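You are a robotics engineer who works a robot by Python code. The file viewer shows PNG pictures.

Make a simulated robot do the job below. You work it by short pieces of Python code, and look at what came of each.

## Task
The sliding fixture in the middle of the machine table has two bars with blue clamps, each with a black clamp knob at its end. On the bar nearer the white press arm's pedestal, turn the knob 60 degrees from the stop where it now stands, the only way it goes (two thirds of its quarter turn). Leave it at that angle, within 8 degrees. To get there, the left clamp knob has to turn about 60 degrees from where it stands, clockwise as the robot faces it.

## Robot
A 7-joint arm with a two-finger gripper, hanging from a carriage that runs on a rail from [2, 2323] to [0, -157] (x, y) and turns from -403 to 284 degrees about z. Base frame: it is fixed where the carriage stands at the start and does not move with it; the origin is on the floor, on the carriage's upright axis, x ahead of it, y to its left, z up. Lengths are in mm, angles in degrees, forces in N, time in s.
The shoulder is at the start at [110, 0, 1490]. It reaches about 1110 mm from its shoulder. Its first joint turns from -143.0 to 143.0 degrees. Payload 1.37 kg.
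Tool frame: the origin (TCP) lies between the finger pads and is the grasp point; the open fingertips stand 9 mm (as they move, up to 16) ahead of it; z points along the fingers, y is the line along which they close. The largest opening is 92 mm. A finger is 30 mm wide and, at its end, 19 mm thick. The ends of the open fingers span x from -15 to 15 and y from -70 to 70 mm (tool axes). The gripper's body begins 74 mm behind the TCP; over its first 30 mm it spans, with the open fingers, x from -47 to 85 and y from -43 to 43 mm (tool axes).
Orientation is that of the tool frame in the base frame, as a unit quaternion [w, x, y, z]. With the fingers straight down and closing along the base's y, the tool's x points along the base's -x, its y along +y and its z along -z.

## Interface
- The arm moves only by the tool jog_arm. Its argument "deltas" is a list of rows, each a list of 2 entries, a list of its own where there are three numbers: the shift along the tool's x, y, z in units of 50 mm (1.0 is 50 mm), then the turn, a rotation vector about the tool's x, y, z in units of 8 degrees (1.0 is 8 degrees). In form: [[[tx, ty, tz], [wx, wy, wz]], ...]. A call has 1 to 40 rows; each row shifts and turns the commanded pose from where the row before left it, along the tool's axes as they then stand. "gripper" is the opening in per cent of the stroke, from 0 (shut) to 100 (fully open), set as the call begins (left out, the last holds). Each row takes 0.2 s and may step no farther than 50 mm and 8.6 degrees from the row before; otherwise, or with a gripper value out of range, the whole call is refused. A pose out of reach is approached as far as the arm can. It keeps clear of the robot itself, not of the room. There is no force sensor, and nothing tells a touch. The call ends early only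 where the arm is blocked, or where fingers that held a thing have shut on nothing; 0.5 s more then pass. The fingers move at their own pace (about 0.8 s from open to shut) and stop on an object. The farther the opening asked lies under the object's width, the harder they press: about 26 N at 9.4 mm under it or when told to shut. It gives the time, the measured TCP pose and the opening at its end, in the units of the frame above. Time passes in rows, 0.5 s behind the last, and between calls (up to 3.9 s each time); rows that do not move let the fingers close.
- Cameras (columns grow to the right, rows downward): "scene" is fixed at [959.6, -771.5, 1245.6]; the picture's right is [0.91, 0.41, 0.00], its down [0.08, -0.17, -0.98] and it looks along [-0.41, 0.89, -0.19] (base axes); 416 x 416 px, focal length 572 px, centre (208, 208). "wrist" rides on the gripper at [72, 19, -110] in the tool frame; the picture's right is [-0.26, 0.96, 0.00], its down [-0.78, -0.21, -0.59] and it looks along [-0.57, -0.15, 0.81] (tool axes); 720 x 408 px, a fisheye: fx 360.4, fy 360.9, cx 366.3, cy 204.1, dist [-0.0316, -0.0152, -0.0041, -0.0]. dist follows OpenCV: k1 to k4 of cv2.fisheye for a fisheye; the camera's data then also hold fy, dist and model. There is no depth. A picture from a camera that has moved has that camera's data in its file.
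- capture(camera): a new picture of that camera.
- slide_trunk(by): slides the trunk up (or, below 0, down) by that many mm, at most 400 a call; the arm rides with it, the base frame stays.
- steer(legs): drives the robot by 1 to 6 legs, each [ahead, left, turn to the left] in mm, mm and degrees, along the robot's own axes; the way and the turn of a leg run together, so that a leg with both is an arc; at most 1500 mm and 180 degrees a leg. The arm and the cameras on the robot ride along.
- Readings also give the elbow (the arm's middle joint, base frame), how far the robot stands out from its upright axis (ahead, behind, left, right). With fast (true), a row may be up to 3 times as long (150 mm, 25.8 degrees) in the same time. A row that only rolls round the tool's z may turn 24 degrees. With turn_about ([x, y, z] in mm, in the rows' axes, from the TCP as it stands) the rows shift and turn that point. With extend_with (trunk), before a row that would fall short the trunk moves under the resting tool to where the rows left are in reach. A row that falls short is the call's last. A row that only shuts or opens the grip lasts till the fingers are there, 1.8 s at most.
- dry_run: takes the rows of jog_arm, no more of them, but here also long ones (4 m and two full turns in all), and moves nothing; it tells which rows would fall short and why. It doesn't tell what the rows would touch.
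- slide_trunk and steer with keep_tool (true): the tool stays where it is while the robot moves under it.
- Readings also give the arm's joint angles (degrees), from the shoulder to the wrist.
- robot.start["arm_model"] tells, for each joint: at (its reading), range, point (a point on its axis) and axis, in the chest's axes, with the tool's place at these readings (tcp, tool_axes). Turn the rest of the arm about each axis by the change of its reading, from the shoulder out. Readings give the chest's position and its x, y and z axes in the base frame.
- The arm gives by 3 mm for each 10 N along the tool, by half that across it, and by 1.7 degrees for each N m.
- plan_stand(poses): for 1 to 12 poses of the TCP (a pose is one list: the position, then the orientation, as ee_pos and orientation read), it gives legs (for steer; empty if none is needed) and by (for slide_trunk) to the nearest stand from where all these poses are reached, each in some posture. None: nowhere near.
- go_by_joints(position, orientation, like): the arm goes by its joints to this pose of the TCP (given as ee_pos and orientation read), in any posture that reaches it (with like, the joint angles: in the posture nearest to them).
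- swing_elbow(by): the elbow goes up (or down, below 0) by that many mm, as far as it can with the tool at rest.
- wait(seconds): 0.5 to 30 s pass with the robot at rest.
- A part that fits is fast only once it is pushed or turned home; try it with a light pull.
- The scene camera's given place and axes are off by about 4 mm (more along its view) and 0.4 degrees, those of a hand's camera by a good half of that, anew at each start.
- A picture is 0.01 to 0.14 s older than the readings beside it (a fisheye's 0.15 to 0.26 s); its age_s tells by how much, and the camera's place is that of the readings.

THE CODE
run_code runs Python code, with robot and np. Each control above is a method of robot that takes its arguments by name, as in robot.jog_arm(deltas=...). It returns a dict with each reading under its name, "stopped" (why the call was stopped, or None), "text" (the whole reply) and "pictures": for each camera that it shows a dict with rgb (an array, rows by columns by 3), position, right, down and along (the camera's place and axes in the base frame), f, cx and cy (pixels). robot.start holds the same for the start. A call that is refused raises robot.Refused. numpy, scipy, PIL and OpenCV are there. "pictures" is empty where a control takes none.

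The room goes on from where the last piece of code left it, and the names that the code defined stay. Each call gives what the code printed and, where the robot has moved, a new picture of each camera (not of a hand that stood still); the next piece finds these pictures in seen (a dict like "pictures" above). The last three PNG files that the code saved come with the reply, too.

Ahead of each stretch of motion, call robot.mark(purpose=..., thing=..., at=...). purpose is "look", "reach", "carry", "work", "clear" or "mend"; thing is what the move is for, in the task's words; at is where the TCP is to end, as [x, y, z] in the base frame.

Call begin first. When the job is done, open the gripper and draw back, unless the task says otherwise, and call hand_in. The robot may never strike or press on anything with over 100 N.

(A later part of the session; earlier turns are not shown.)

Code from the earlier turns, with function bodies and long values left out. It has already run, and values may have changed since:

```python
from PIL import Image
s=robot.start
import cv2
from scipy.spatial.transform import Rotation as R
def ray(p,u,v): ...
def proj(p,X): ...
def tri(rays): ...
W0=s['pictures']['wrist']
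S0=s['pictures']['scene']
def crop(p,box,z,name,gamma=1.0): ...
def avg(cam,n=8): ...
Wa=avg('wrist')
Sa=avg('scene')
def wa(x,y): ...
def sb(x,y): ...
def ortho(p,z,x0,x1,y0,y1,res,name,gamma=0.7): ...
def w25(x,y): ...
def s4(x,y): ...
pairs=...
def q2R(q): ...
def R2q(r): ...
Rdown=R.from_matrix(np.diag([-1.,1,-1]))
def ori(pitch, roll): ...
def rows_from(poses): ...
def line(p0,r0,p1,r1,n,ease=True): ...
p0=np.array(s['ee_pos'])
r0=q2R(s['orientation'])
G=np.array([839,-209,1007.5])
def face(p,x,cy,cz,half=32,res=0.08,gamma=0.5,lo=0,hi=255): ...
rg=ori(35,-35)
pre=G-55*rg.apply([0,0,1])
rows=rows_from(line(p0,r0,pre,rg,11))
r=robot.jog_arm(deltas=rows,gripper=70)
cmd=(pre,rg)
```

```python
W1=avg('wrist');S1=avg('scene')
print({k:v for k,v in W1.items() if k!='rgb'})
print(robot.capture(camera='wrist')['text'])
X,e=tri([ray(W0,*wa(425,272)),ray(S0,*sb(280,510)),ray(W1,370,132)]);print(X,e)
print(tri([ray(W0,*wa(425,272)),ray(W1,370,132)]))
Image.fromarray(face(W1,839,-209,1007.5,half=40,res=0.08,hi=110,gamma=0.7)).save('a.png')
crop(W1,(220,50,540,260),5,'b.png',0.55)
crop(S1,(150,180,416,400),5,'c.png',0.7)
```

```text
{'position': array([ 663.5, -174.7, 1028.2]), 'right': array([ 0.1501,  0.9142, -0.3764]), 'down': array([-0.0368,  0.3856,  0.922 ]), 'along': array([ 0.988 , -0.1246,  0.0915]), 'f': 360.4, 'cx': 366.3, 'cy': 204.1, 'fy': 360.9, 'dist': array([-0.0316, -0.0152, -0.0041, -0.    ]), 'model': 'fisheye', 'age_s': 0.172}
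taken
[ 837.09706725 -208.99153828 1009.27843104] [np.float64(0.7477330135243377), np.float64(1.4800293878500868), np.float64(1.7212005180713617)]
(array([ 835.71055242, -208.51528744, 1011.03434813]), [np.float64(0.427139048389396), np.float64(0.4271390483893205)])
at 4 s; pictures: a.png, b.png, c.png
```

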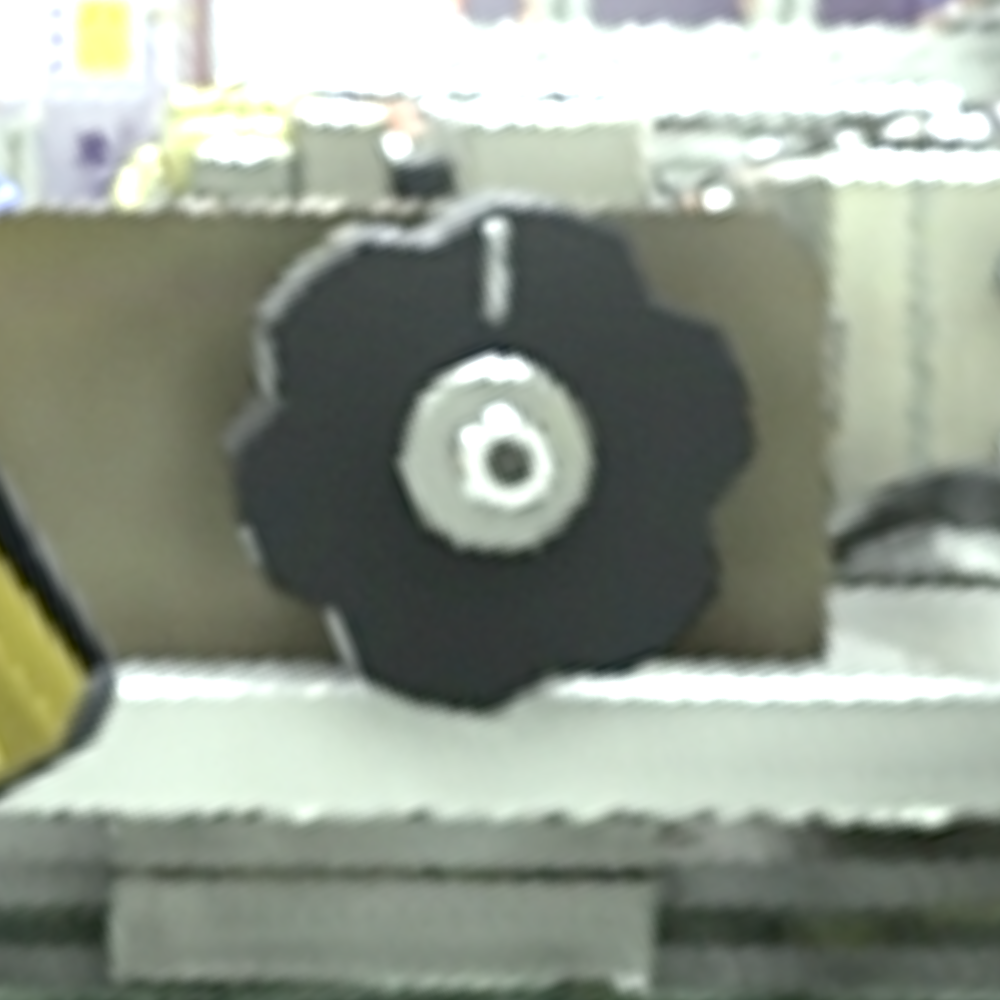

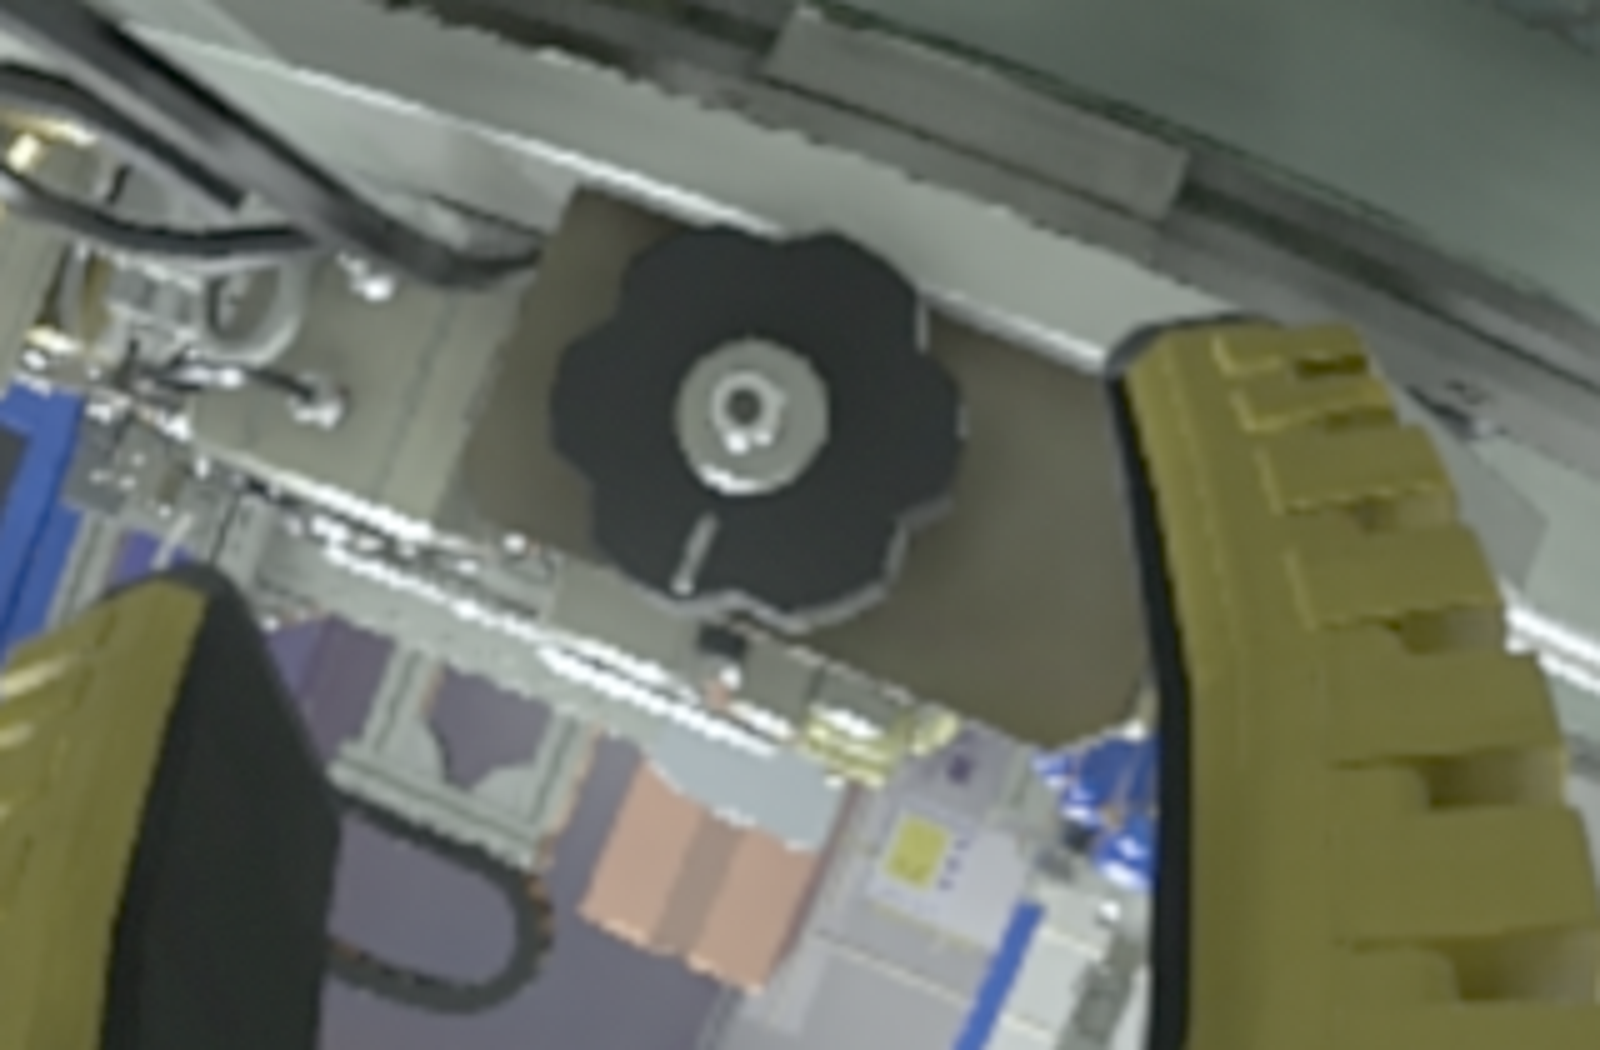

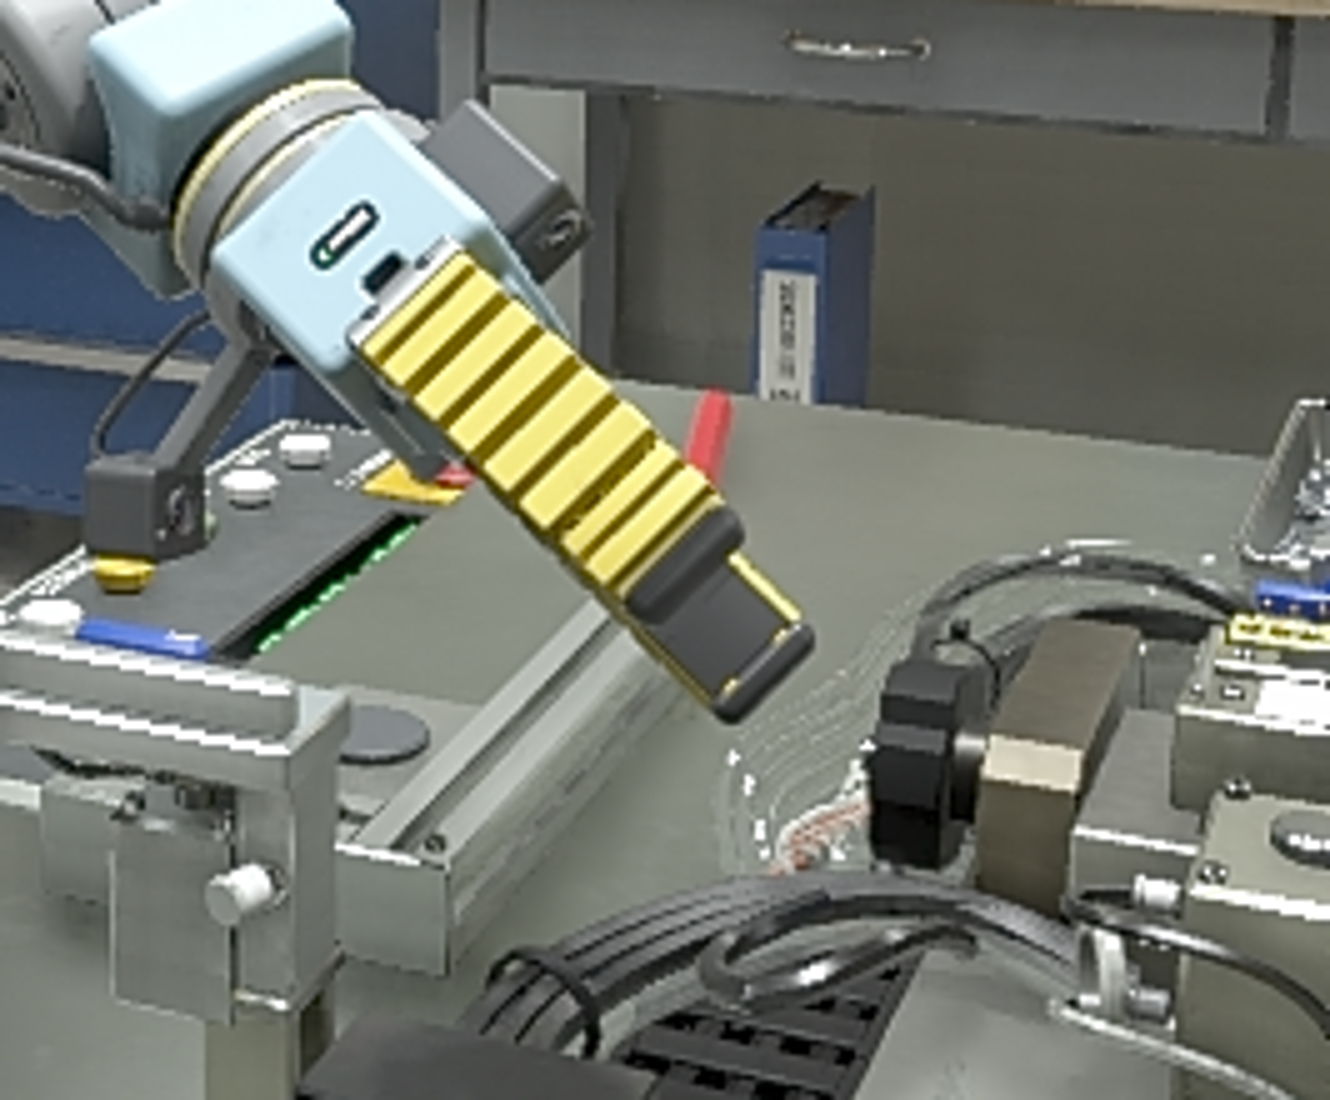

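```python
def wb(x,y): return (220+x/5-0.5,50+y/5-0.5)
def onplane(p,uv,ax,val):
    o,d=ray(p,*uv);return o+d*(val-o[ax])/d[ax]
def triline(a,b): # line parallel to y: intersect in xz
    (o1,d1),(o2,d2)=a,b
    t=np.linalg.solve(np.array([[d1[0],-d2[0]],[d1[2],-d2[2]]]),(o2-o1)[[0,2]]);return (o1+t[0]*d1).round(1)
print('washer',tri([ray(W0,*wa(428,280)),ray(W1,*wb(752,415))]))
print('mark tip',tri([ray(W0,*wa(432,365)),ray(W1,*wb(681,590))]))
print('block top',triline(ray(W0,*wa(600,555)),ray(W1,*wb(900,685))))
print('block bottom',triline(ray(W0,*wa(780,352)),ray(W1,*wb(1000,332))))
print('block bottom -y',tri([ray(W0,*wa(185,497)),ray(W1,*wb(583,186))]))
print('plate top edge',triline(ray(W0,*wa(780,280)),ray(W1,*wb(1000,305))))
print('plate low edge',triline(ray(W0,*wa(780,250)),ray(W1,*wb(1000,200))))
pe=np.array(r['ee_pos']);Re=q2R(r['orientation'])
def overlay(p,box,z,name,lines,gamma=0.6):
    I=np.array(crop(p,box,z,name,gamma))
    for pts,col in lines:
        uv=(proj(p,pts)+0.5-box[:2])*z
        cv2.polylines(I,[uv.round().astype(np.int32)],False,col,1,cv2.LINE_AA)
    Image.fromarray(I).save(name)
L=[]
for sg in (1,-1):
    for zz,col in ((15,(255,0,0)),(0,(0,255,0))):
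        pts=np.array([[-15,sg*32.7,zz],[15,sg*32.7,zz],[15,sg*51.7,zz],[-15,sg*51.7,zz],[-15,sg*32.7,zz]])
        L.append((pe+Re.apply(pts),col))
overlay(W1,(190,80,560,280),5,'a.png',L)
overlay(S1,(250,250,370,370),9,'b.png',L)
```

```text
washer (array([ 836.57803574, -208.53158194, 1011.19724331]), [np.float64(0.3258636979240632), np.float64(0.32586369792410563)])
mark tip (array([ 838.33722324, -208.86430445, 1029.75047978]), [np.float64(0.35893977803427857), np.float64(0.3589397780343001)])
block top [ 862.7 -198.  1030.5]
block bottom [ 863.1 -175.   989.4]
block bottom -y (array([ 863.25878121, -243.2190789 ,  990.02230876]), [np.float64(0.6155149411961904), np.float64(0.6155149411963724)])
plate top edge [ 855.1 -173.2  988.2]
plate low edge [ 856.2 -172.2  976.7]
at 4 s; pictures: a.png, b.png
```

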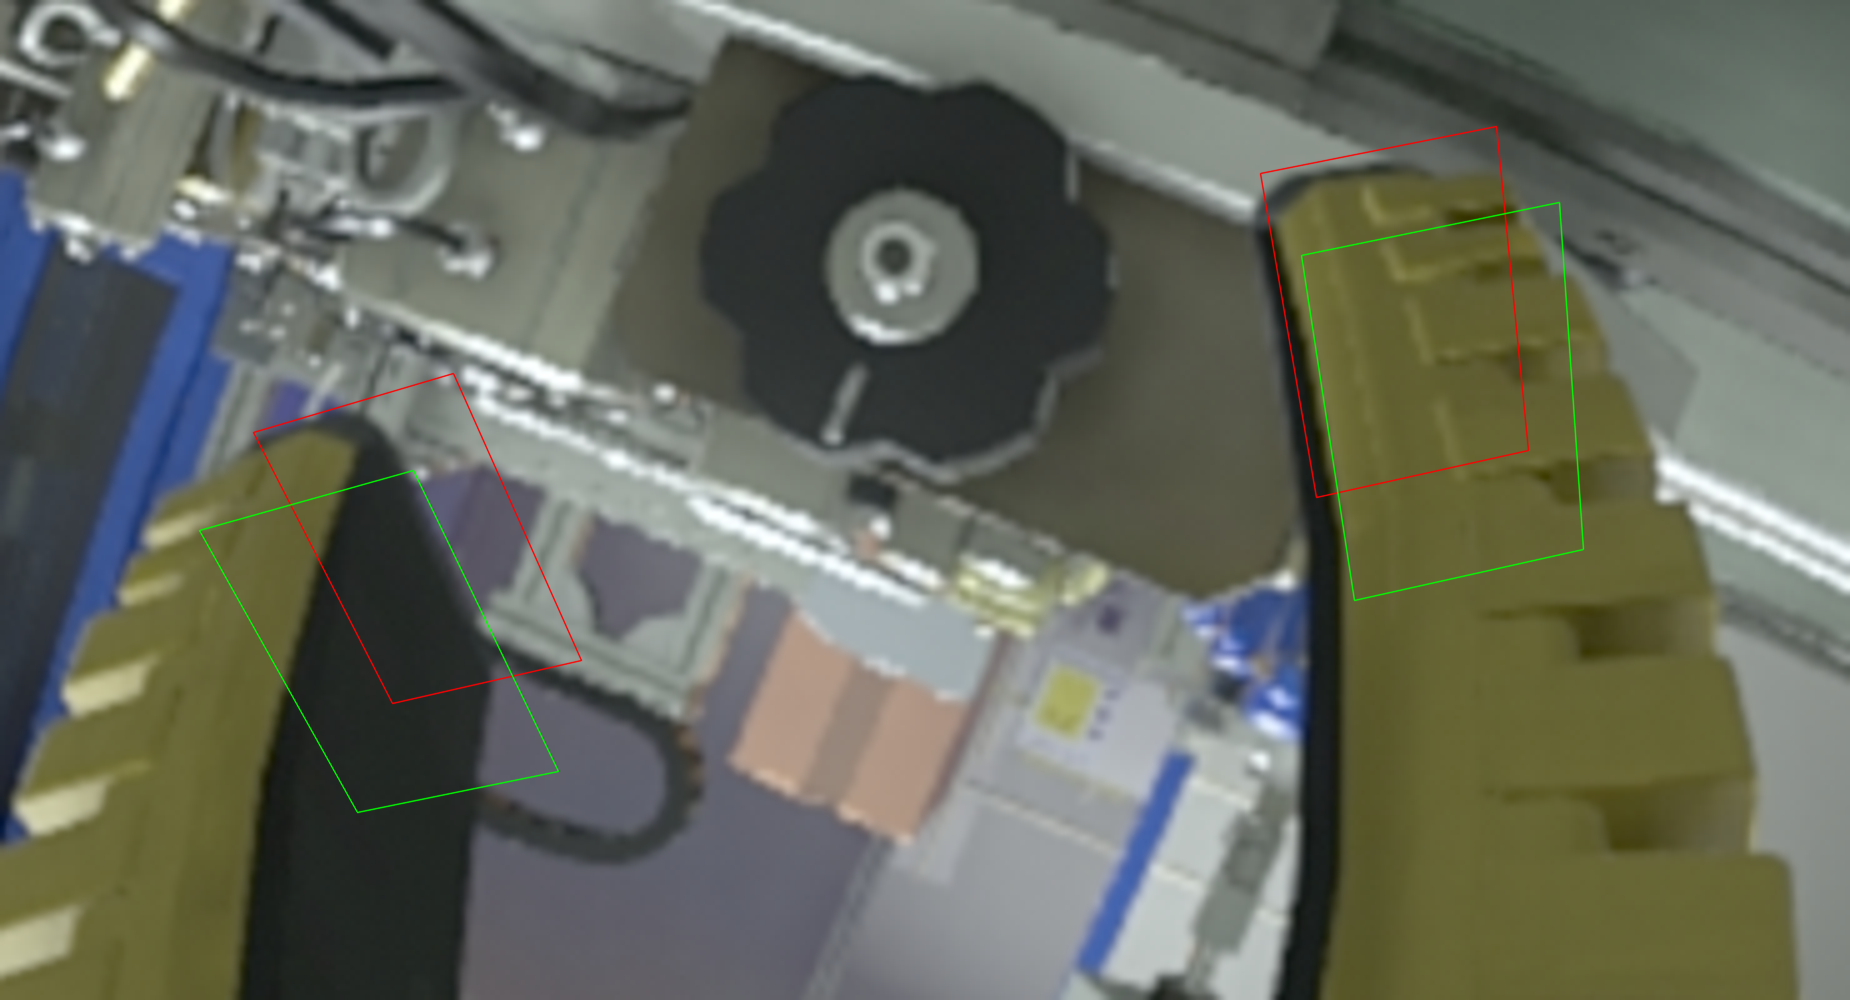

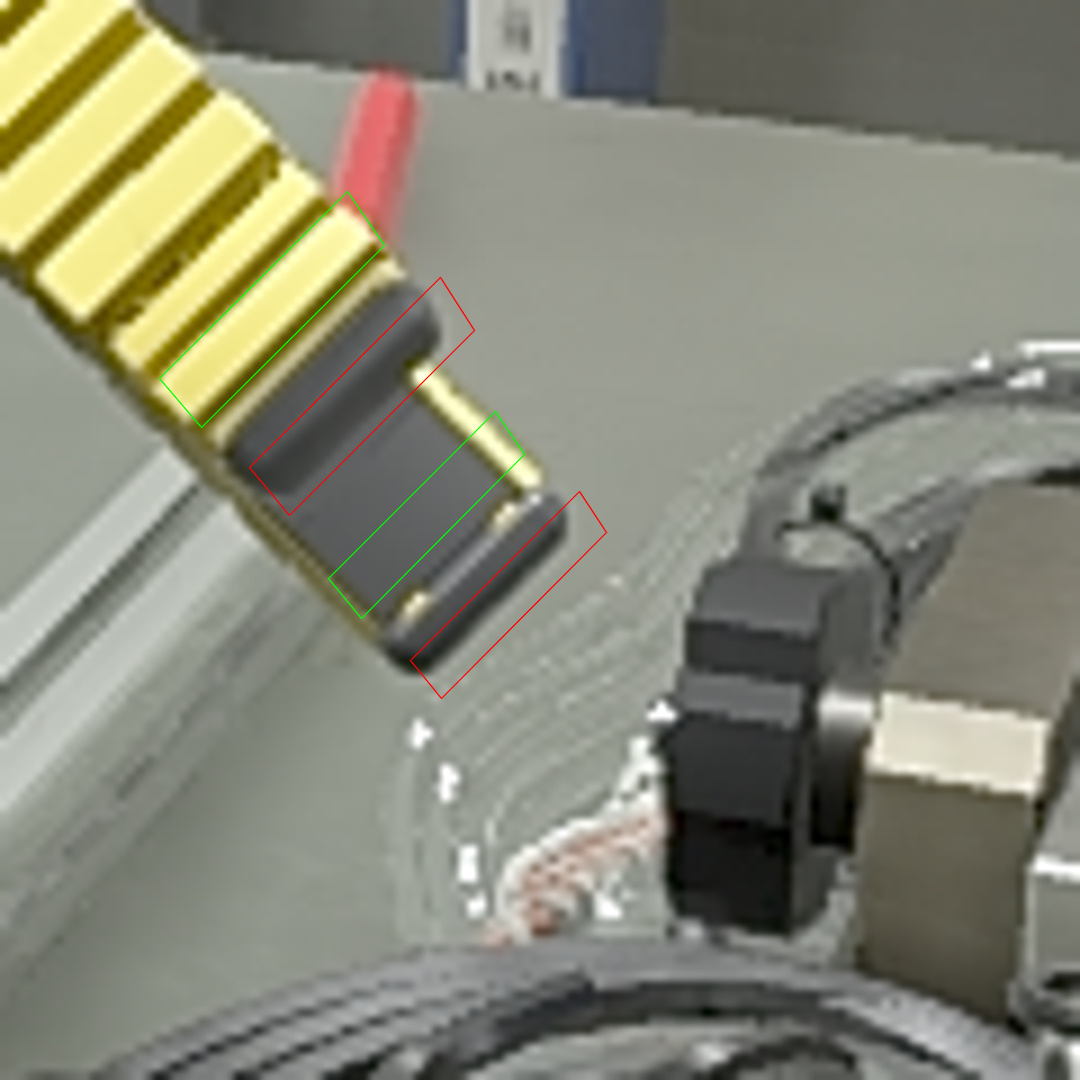

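```python
def toolcam(p,pe,Re):
    q=dict(p);q['position']=Re.inv().apply(p['position']-pe)
    for k in('right','down','along'):q[k]=Re.inv().apply(p[k])
    return q
T1=toolcam(W1,pe,Re);T0=toolcam(Wa,p0,r0)
print(T1['position'],T0['position'])
def side(p,name,x=15):
    res=0.1
    ys=np.arange(-80,80,res);zs=np.arange(25,-65,-res)
    Y,Z=np.meshgrid(ys,zs)
    uv=proj(p,np.stack([np.full(Y.size,x),Y.ravel(),Z.ravel()],1)).astype(np.float32)
    im=cv2.remap(p['rgb'].astype(np.float32),uv[:,0].reshape(Y.shape),uv[:,1].reshape(Y.shape),cv2.INTER_CUBIC)
    im=(255*np.clip(im/255,0,1)**0.55).astype(np.uint8).copy()
    for y in range(-70,80,10):
        c=int((y+80)/res);cv2.line(im,(c,0),(c,900),(255,0,0),1);cv2.putText(im,str(y),(c+2,14),0,0.5,(255,255,255),1)
    for z in range(-60,25,10):
        c=int((25-z)/res);cv2.line(im,(0,c),(1600,c),(255,0,0),1);cv2.putText(im,str(z),(2,c-2),0,0.5,(255,255,255),1)
    Image.fromarray(im).save(name)
side(T1,'a.png');side(T0,'b.png')
```

```text
[  70.51062337   17.97624359 -110.71222452] [  71.46245704   18.84296246 -110.8       ]
at 4 s; pictures: a.png, b.png
```

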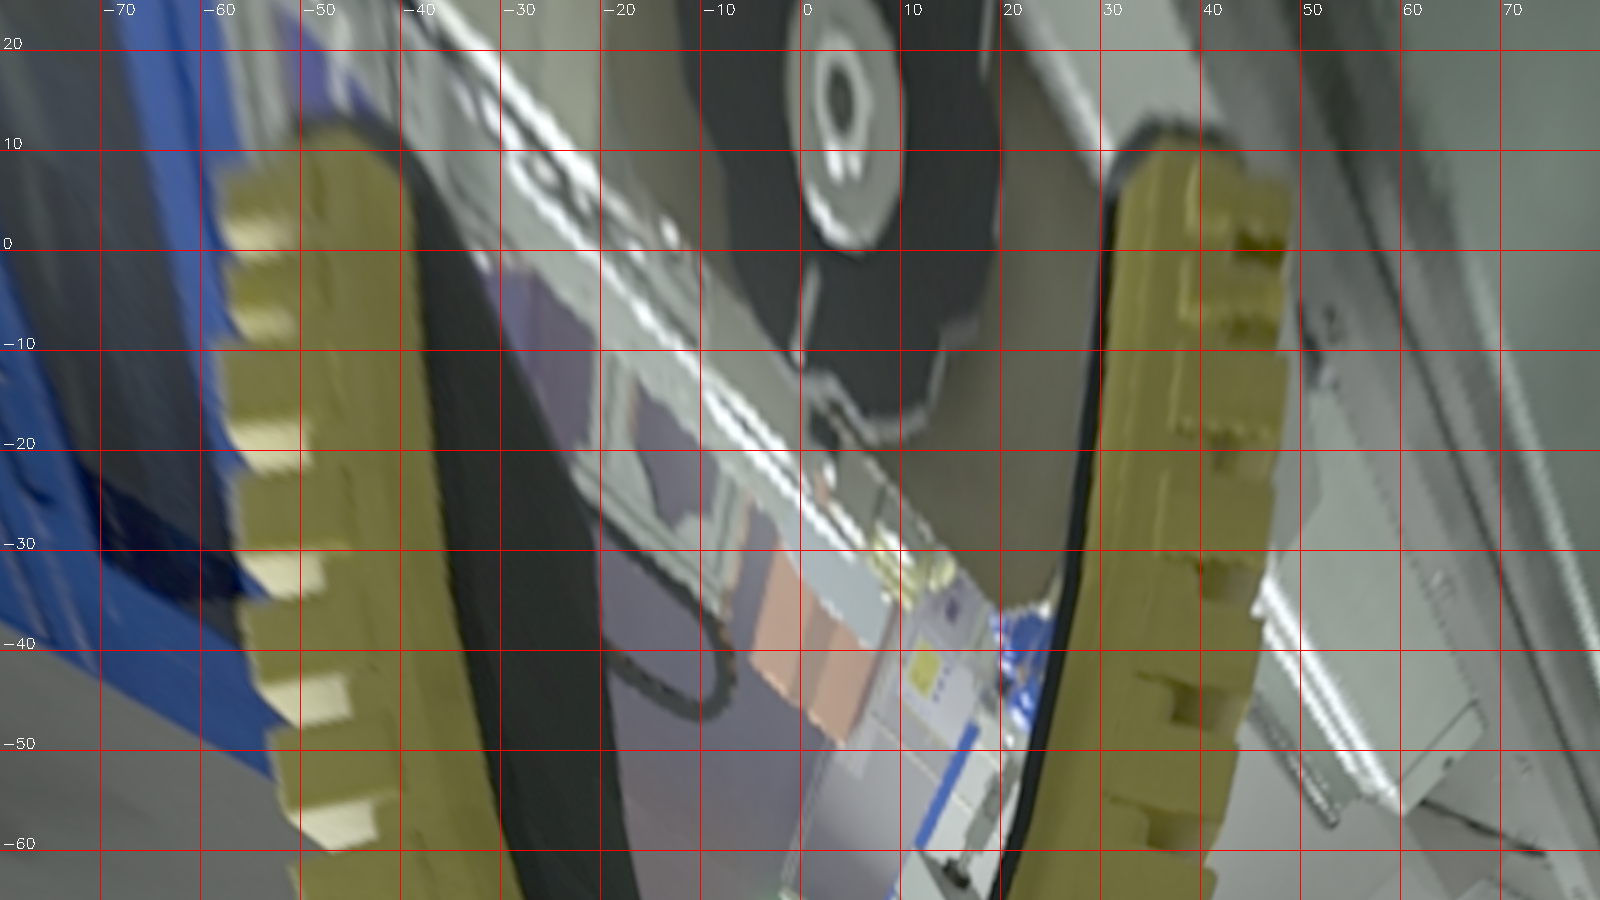

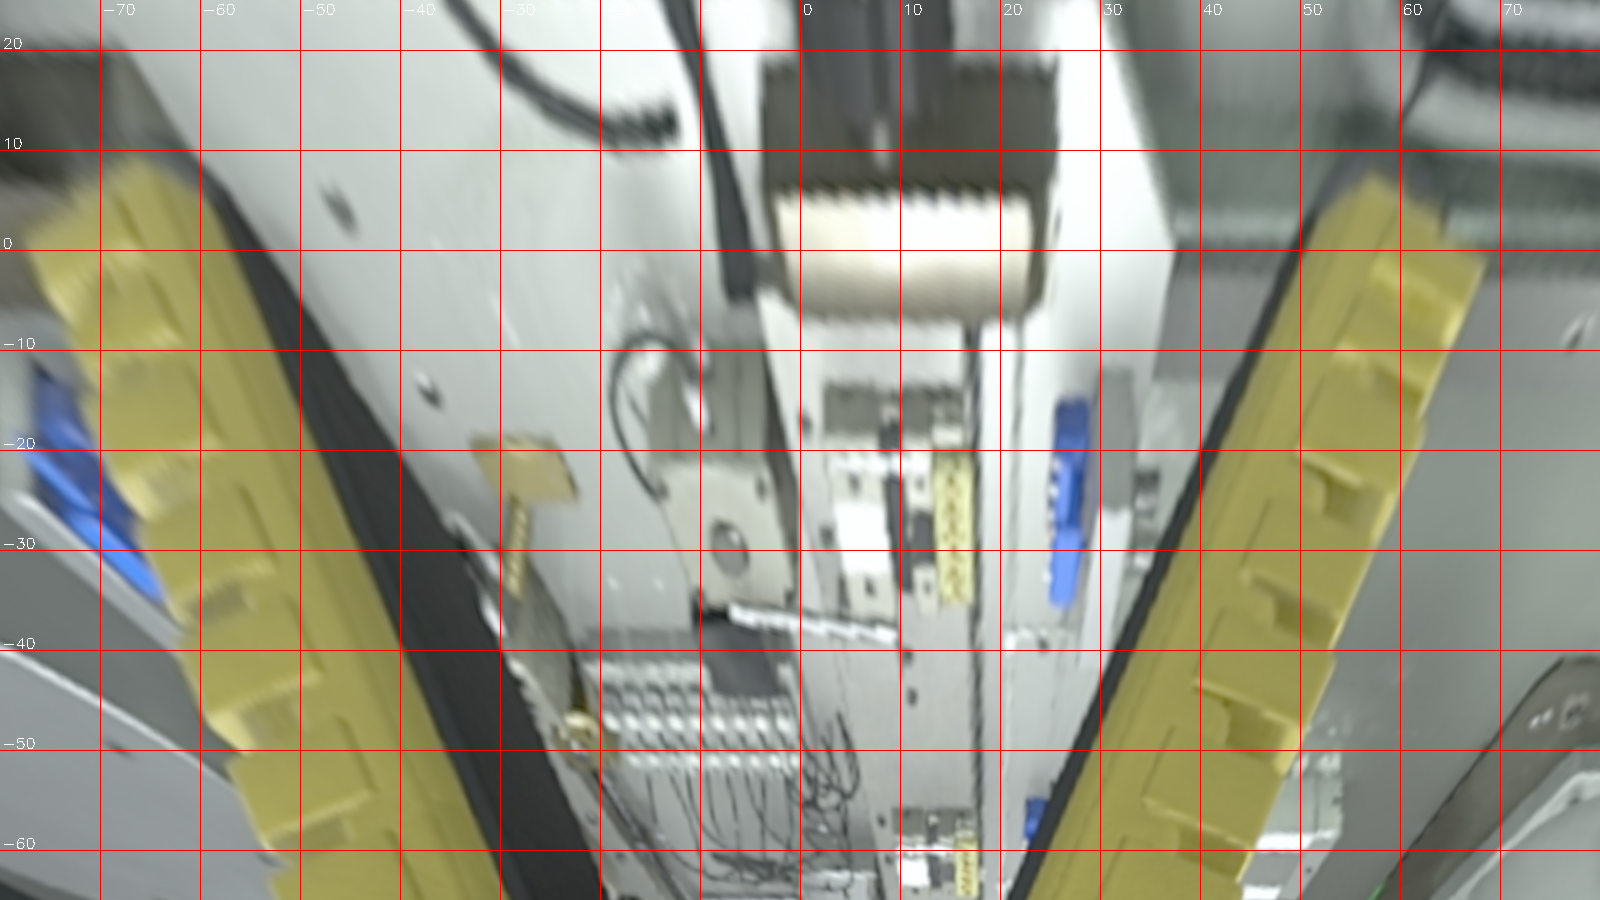

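```python
C=np.array([844.5,-205.3,1008.7])
def gp(roll,pitch=25,C=C):
    rr=ori(pitch,roll);return C-7*rr.apply([0,0,1]),rr
g=gp(-44)
path=line(cmd[0],cmd[1],g[0],g[1],5)
rows=rows_from(path)
print(g[0],robot.dry_run(deltas=rows_from(path+[gp(a) for a in range(-38,30,6)]))['text'])
robot.mark(purpose='reach',thing='left clamp knob',at=g[0].round(1).tolist())
r=robot.jog_arm(deltas=rows,gripper=58);print(r['text'])
cmd=g
W2=avg('wrist');S2=avg('scene')
pe=np.array(r['ee_pos']);Re=q2R(r['orientation'])
print(np.degrees((Re*g[1].inv()).as_rotvec()))
Image.fromarray(face(W2,838,-208.6,1011,half=55,res=0.1,hi=160,gamma=0.6)).save('a.png')
crop(S2,(270,260,390,380),9,'b.png',0.6)
```

```text
[ 838.15584549 -203.24497281 1010.82804295] every row is in reach
time_s: 5.2
ee_pos: [836.5, -204.4, 1010.8]
orientation: [0.497, -0.2, 0.782, -0.318]
grip_width: 54.0
joint angles: [39.7, 7.1, -22.6, 19.8, -19.1, -11.3, -71.1]
elbow: [414.4, -14.1, 1053.3]
joints allow a turn about the tool's z of: [260.0, -180.0]
trunk travel left (down, up): [-322.0, 259.0]
robot x, y, heading: [3.1, -1.3, -0.0]
stands out: [858.0, 140.0, 109.0, 249.0]
chest position: [0.3, 0.1, 1405.0]
chest axes: [[1.0, 0.0, -0.0001], [0.0, 1.0, 0.0001], [0.0001, -0.0001, 1.0]]
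[-0.13812587  0.01283281 -0.27502881]
at 5 s; pictures: scene, wrist, a.png, b.png
```

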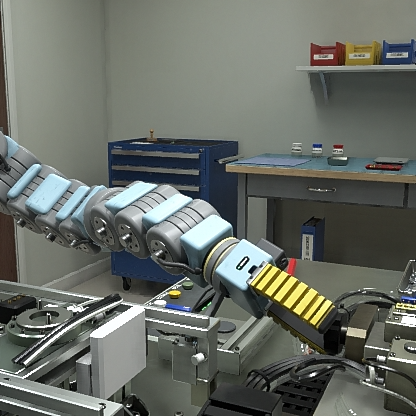

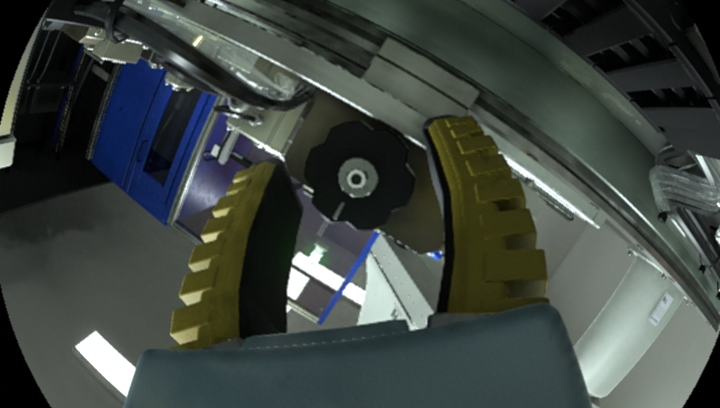

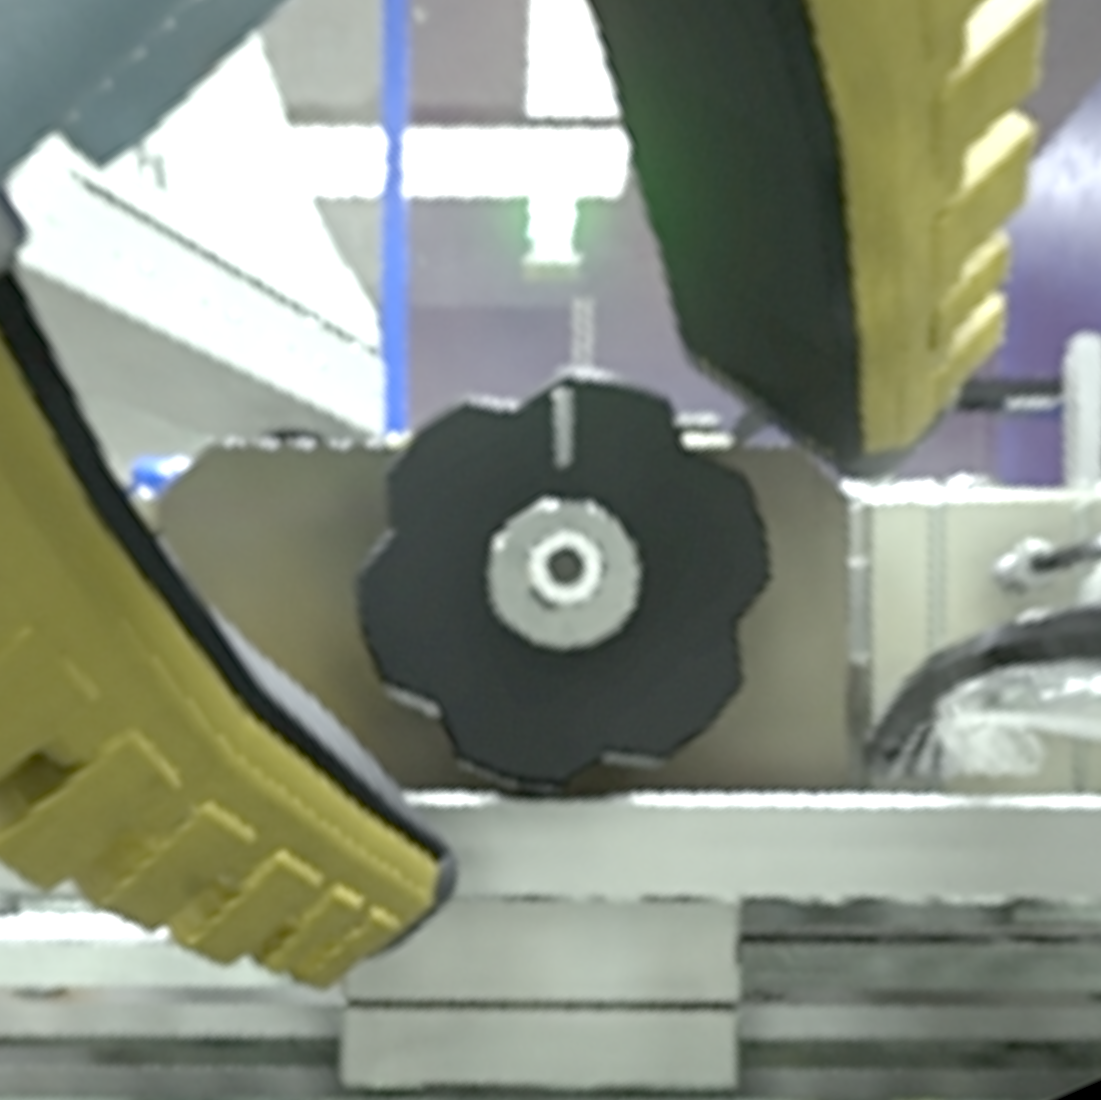

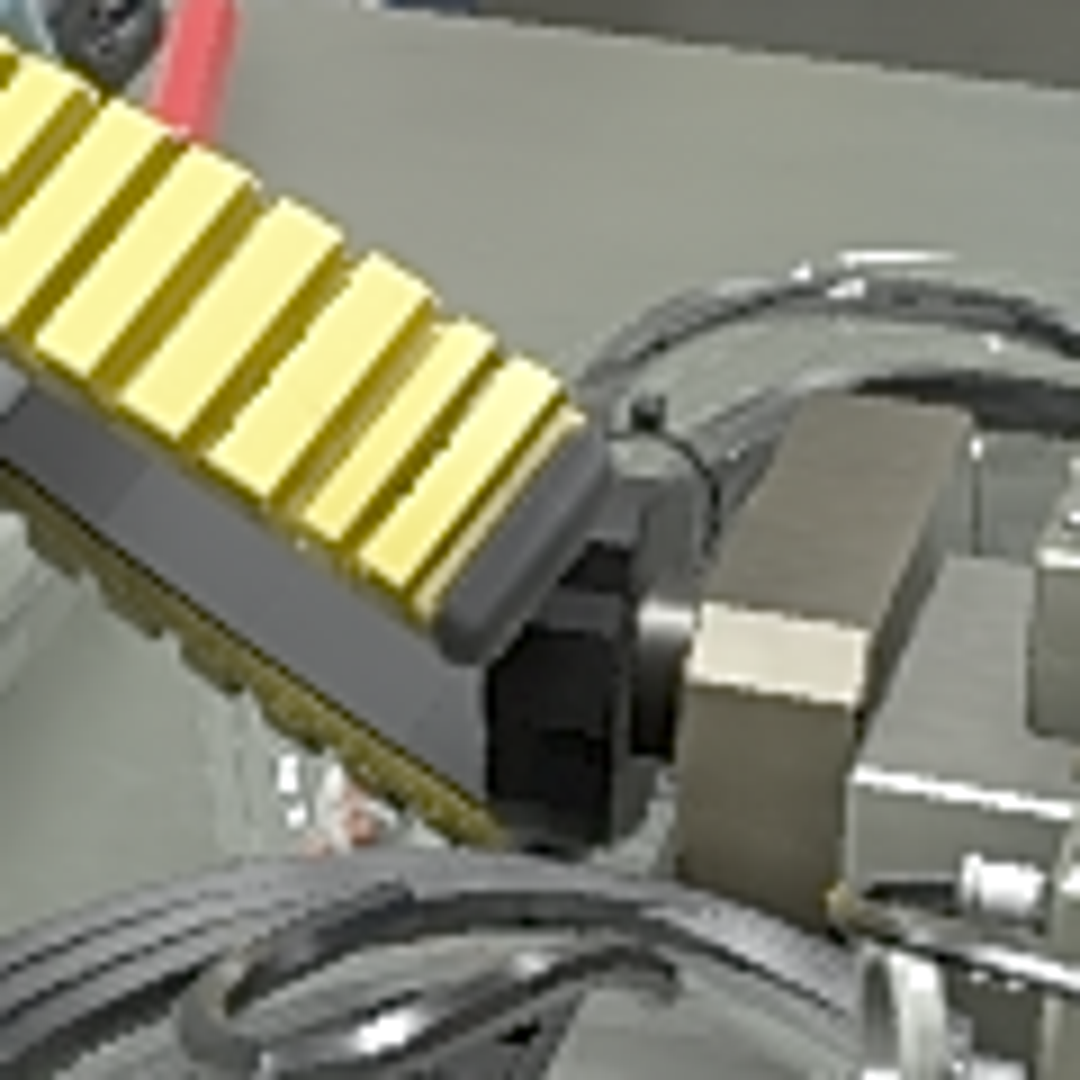

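```python
def camTCP(p,Re): return p['position']-Re.apply([72,19,-110])
print('cam-derived TCP',camTCP(W2,Re),pe)
def s9(x,y): return (270+x/9-0.5,260+y/9-0.5)
TS=toolcam(S2,pe,Re)
for nm,uv,yy in (('upper',s9(607,455),-33),('lower',s9(470,660),-33)):
    q=onplane(TS,uv,1,yy);print(nm,q.round(1),(pe+Re.apply(q)).round(1))
print('knob front',onplane(S2,s9(487,720),1,-226.5),'back',onplane(S2,s9(612,738),1,-226.5),'block',onplane(S2,s9(690,685),1,-241))
T2=toolcam(W2,pe,Re)
def f2(x,y): return proj(W2,[838,-208.6+55-x*0.1,1011+55-y*0.1])[0]
for nm,uv,xx in (('-y tip, +x edge',f2(838,462),15),('-y tip, -x edge',f2(686,352),-15),('+y tip,+x edge',f2(445,848),15),('+y tip,-x edge',f2(200,603),-15)):
    print(nm,onplane(T2,uv,0,xx).round(1),onplane(T2,uv,2,7).round(1))
kc=onplane(W2,f2(564,578),0,838.5);print('knob face centre',kc,'mid-rim in tool',Re.inv().apply(kc+[7,0,0]-pe))
print(tri([ray(W1,*wb(752,415)),ray(W2,*f2(564,572)),ray(W0,*wa(428,280))]))
```

```text
cam-derived TCP [ 836.72397252 -203.89167574 1010.97080209] [ 836.5 -204.4 1010.8]
upper [-12.5 -33.   12.8] [ 853.3 -224.  1038. ]
lower [ 15.7 -33.   14.7] [ 843.  -242.3 1019.1]
knob front [ 841.69805252 -226.5        1005.52460321] back [ 855.74751685 -226.5        1005.93564319] block [ 866.57796618 -241.         1019.88158047]
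-y tip, +x edge [ 15.  -29.3   7. ] [ 15.  -29.3   7. ]
-y tip, -x edge [-15.  -34.5  19.4] [ -6.7 -29.4   7. ]
+y tip,+x edge [15.  25.1  7.7] [15.4 25.1  7. ]
+y tip,-x edge [-15.   25.5  -8.3] [-28.   26.5   7. ]
knob face centre [ 838.5        -210.0353565  1008.28635479] mid-rim in tool [ 1.3478828  -2.26412492 10.58926841]
(array([ 837.53068941, -209.13599771, 1009.82221857]), [np.float64(1.4641676524583724), np.float64(1.3898355547265895), np.float64(0.4741757017202876)])
at 5 s; pictures: none, as the robot has not moved
```

```python
C=np.array([848.0,-206.2,1007.8])
g=gp(-44,C=C)
robot.mark(purpose='reach',thing='left clamp knob',at=g[0].round(1).tolist())
r=robot.jog_arm(deltas=rows_from([cmd,g]));print(r['ee_pos'],r['stopped']);cmd=g
r=robot.jog_arm(deltas=[[[0,0,0],[0,0,0]]],gripper=28);print(r['text'])
W3=avg('wrist');S3=avg('scene')
pe=np.array(r['ee_pos']);Re=q2R(r['orientation'])
print(g[0],camTCP(W3,Re),np.degrees((Re*g[1].inv()).as_rotvec()))
Image.fromarray(face(W3,838,-209.5,1009,half=55,res=0.1,hi=160,gamma=0.6)).save('a.png')
crop(S3,(270,260,390,380),9,'b.png',0.6)
print(robot.dry_run(deltas=rows_from([gp(a,C=C) for a in range(-44,25,6)]))['text'])
```

```text
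[840.0, -206.8, 1010.2] None
time_s: 6.5
ee_pos: [839.8, -204.9, 1009.7]
orientation: [0.498, -0.2, 0.782, -0.318]
grip_width: 35.0
joint angles: [40.0, 7.3, -22.4, 19.5, -19.0, -11.1, -70.7]
elbow: [418.8, -19.5, 1048.9]
joints allow a turn about the tool's z of: [260.0, -180.0]
trunk travel left (down, up): [-322.0, 259.0]
robot x, y, heading: [3.1, -1.3, -0.0]
stands out: [861.0, 140.0, 109.0, 245.0]
chest position: [0.3, 0.1, 1405.0]
chest axes: [[1.0, 0.0, -0.0001], [0.0, 1.0, 0.0001], [0.0001, -0.0001, 1.0]]
[ 841.65584549 -204.14497281 1009.92804295] [ 839.58284199 -205.81964999 1012.27379029] [-0.11500011 -0.07675265 -0.23869968]
every row is in reach
at 7 s; pictures: scene, wrist, a.png, b.png
```

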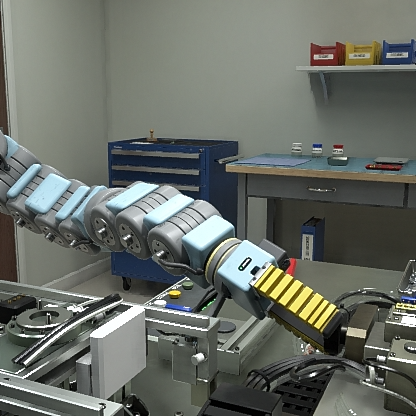

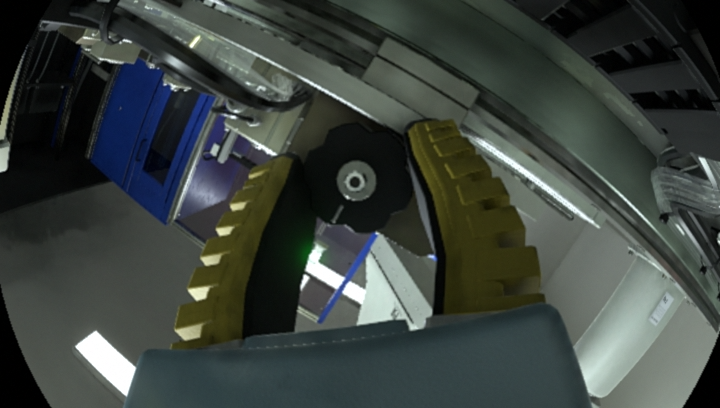

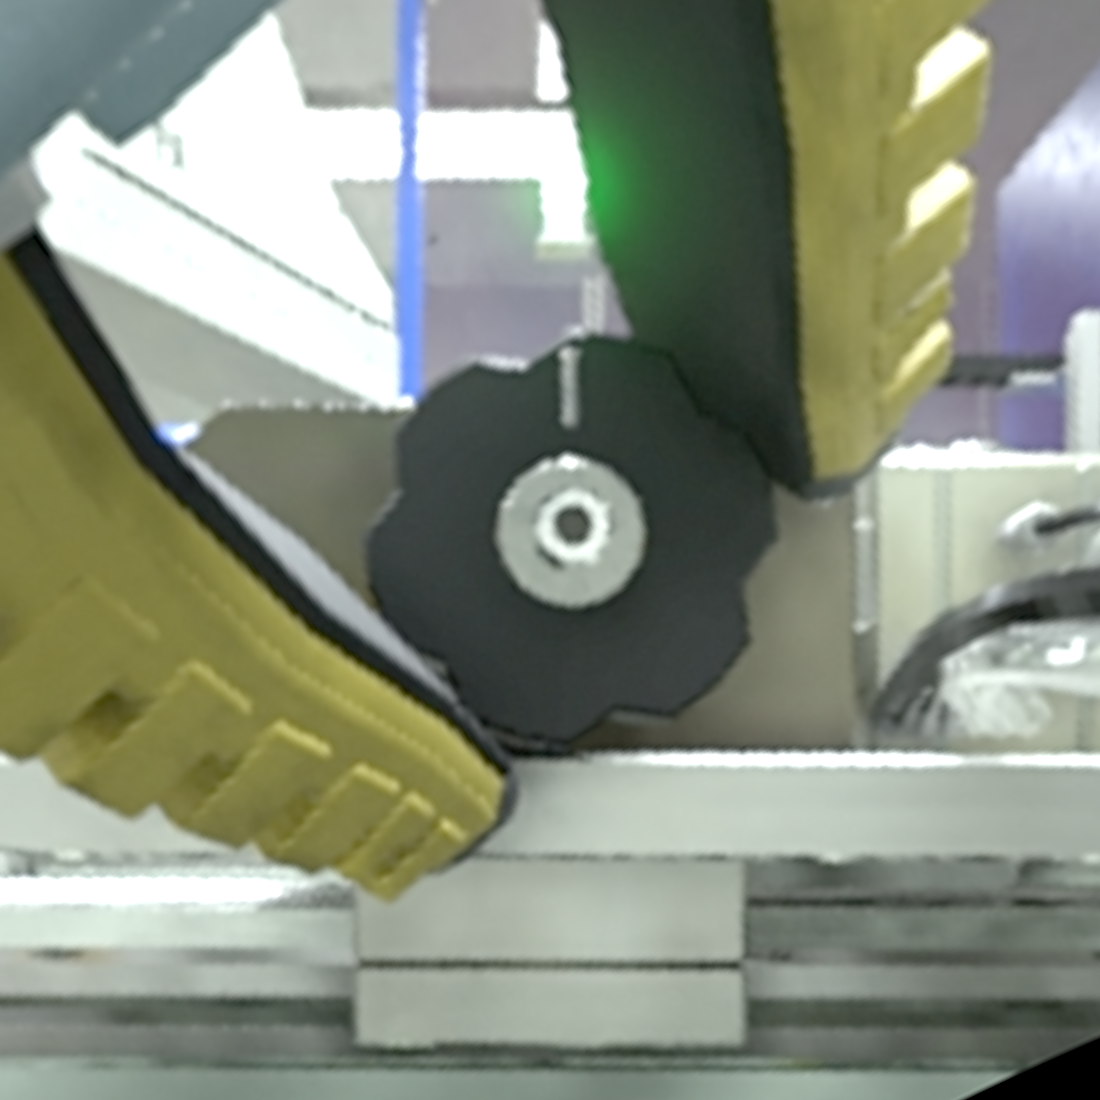

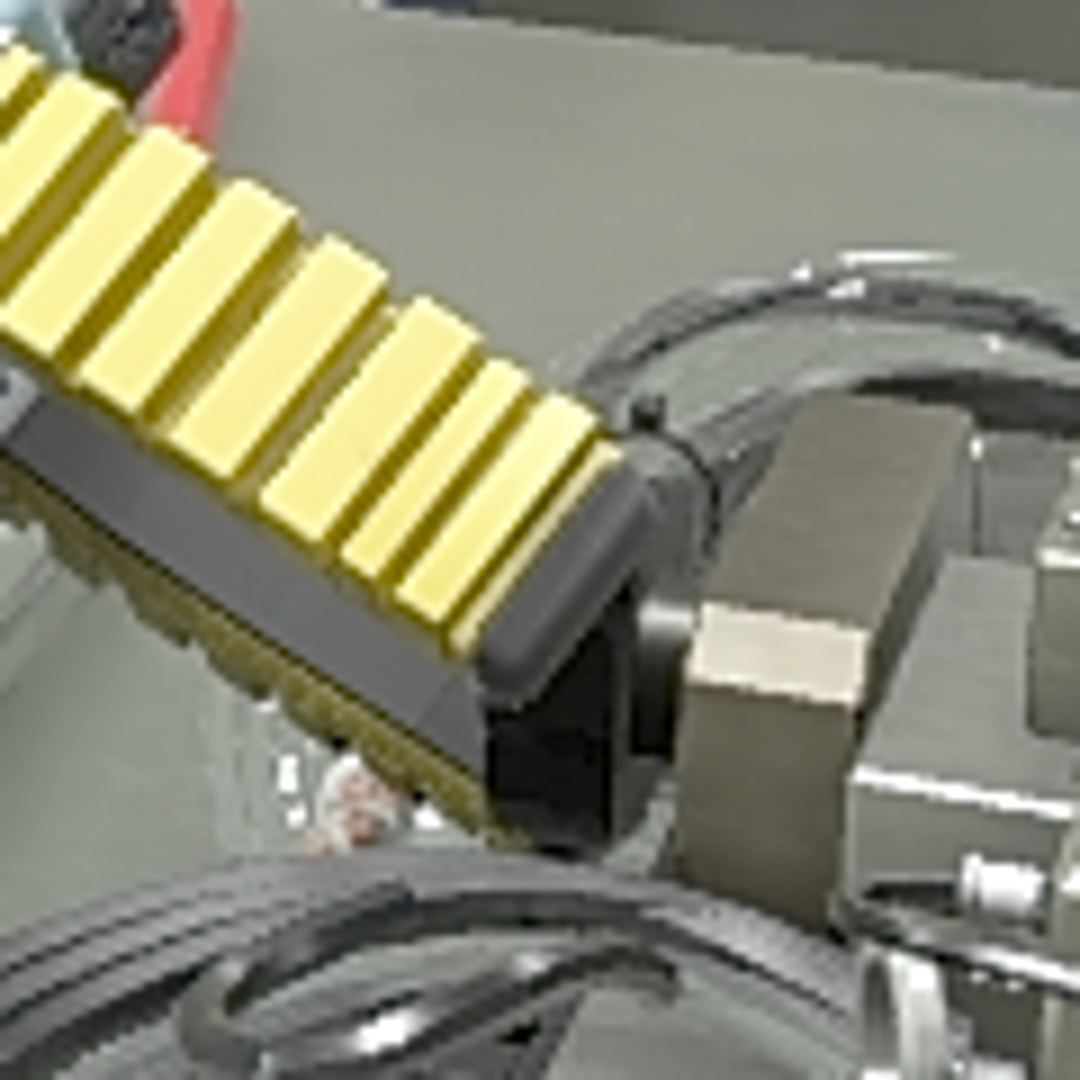

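```python
t=np.linspace(0,1,12);t=0.5*t+0.5*(3*t**2-2*t**3)
path=[gp(-44+61*a,C=C) for a in t]
robot.mark(purpose='work',thing='left clamp knob',at=path[-1][0].round(1).tolist())
r=robot.jog_arm(deltas=rows_from(path));print(r['text']);cmd=path[-1]
W4=avg('wrist');S4=avg('scene')
pe=np.array(r['ee_pos']);Re=q2R(r['orientation'])
print(cmd[0],camTCP(W4,Re),np.degrees((Re*cmd[1].inv()).as_rotvec()))
Image.fromarray(face(W4,838,-209.5,1009,half=55,res=0.1,hi=160,gamma=0.6)).save('a.png')
crop(S4,(270,260,390,380),9,'b.png',0.6)
```

```text
time_s: 9.3
ee_pos: [840.2, -207.9, 1011.0]
orientation: [0.531, 0.081, 0.834, 0.126]
grip_width: 35.0
joint angles: [63.7, 8.8, -28.7, 15.9, 3.6, -19.7, -41.2]
elbow: [425.7, -109.6, 1090.0]
joints allow a turn about the tool's z of: [210.0, -150.0]
trunk travel left (down, up): [-322.0, 259.0]
robot x, y, heading: [3.1, -1.3, -0.0]
stands out: [861.0, 140.0, 104.0, 299.0]
chest position: [-0.6, 0.1, 1405.5]
chest axes: [[1.0, -0.0002, -0.0004], [0.0002, 1.0, 0.0], [0.0004, 0.0, 1.0]]
[ 841.65584549 -207.06493135 1010.62906298] [ 839.40408079 -207.65379727 1011.30346336] [ 0.22975371  0.04067857 -0.06517369]
at 9 s; pictures: scene, wrist, a.png, b.png
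```

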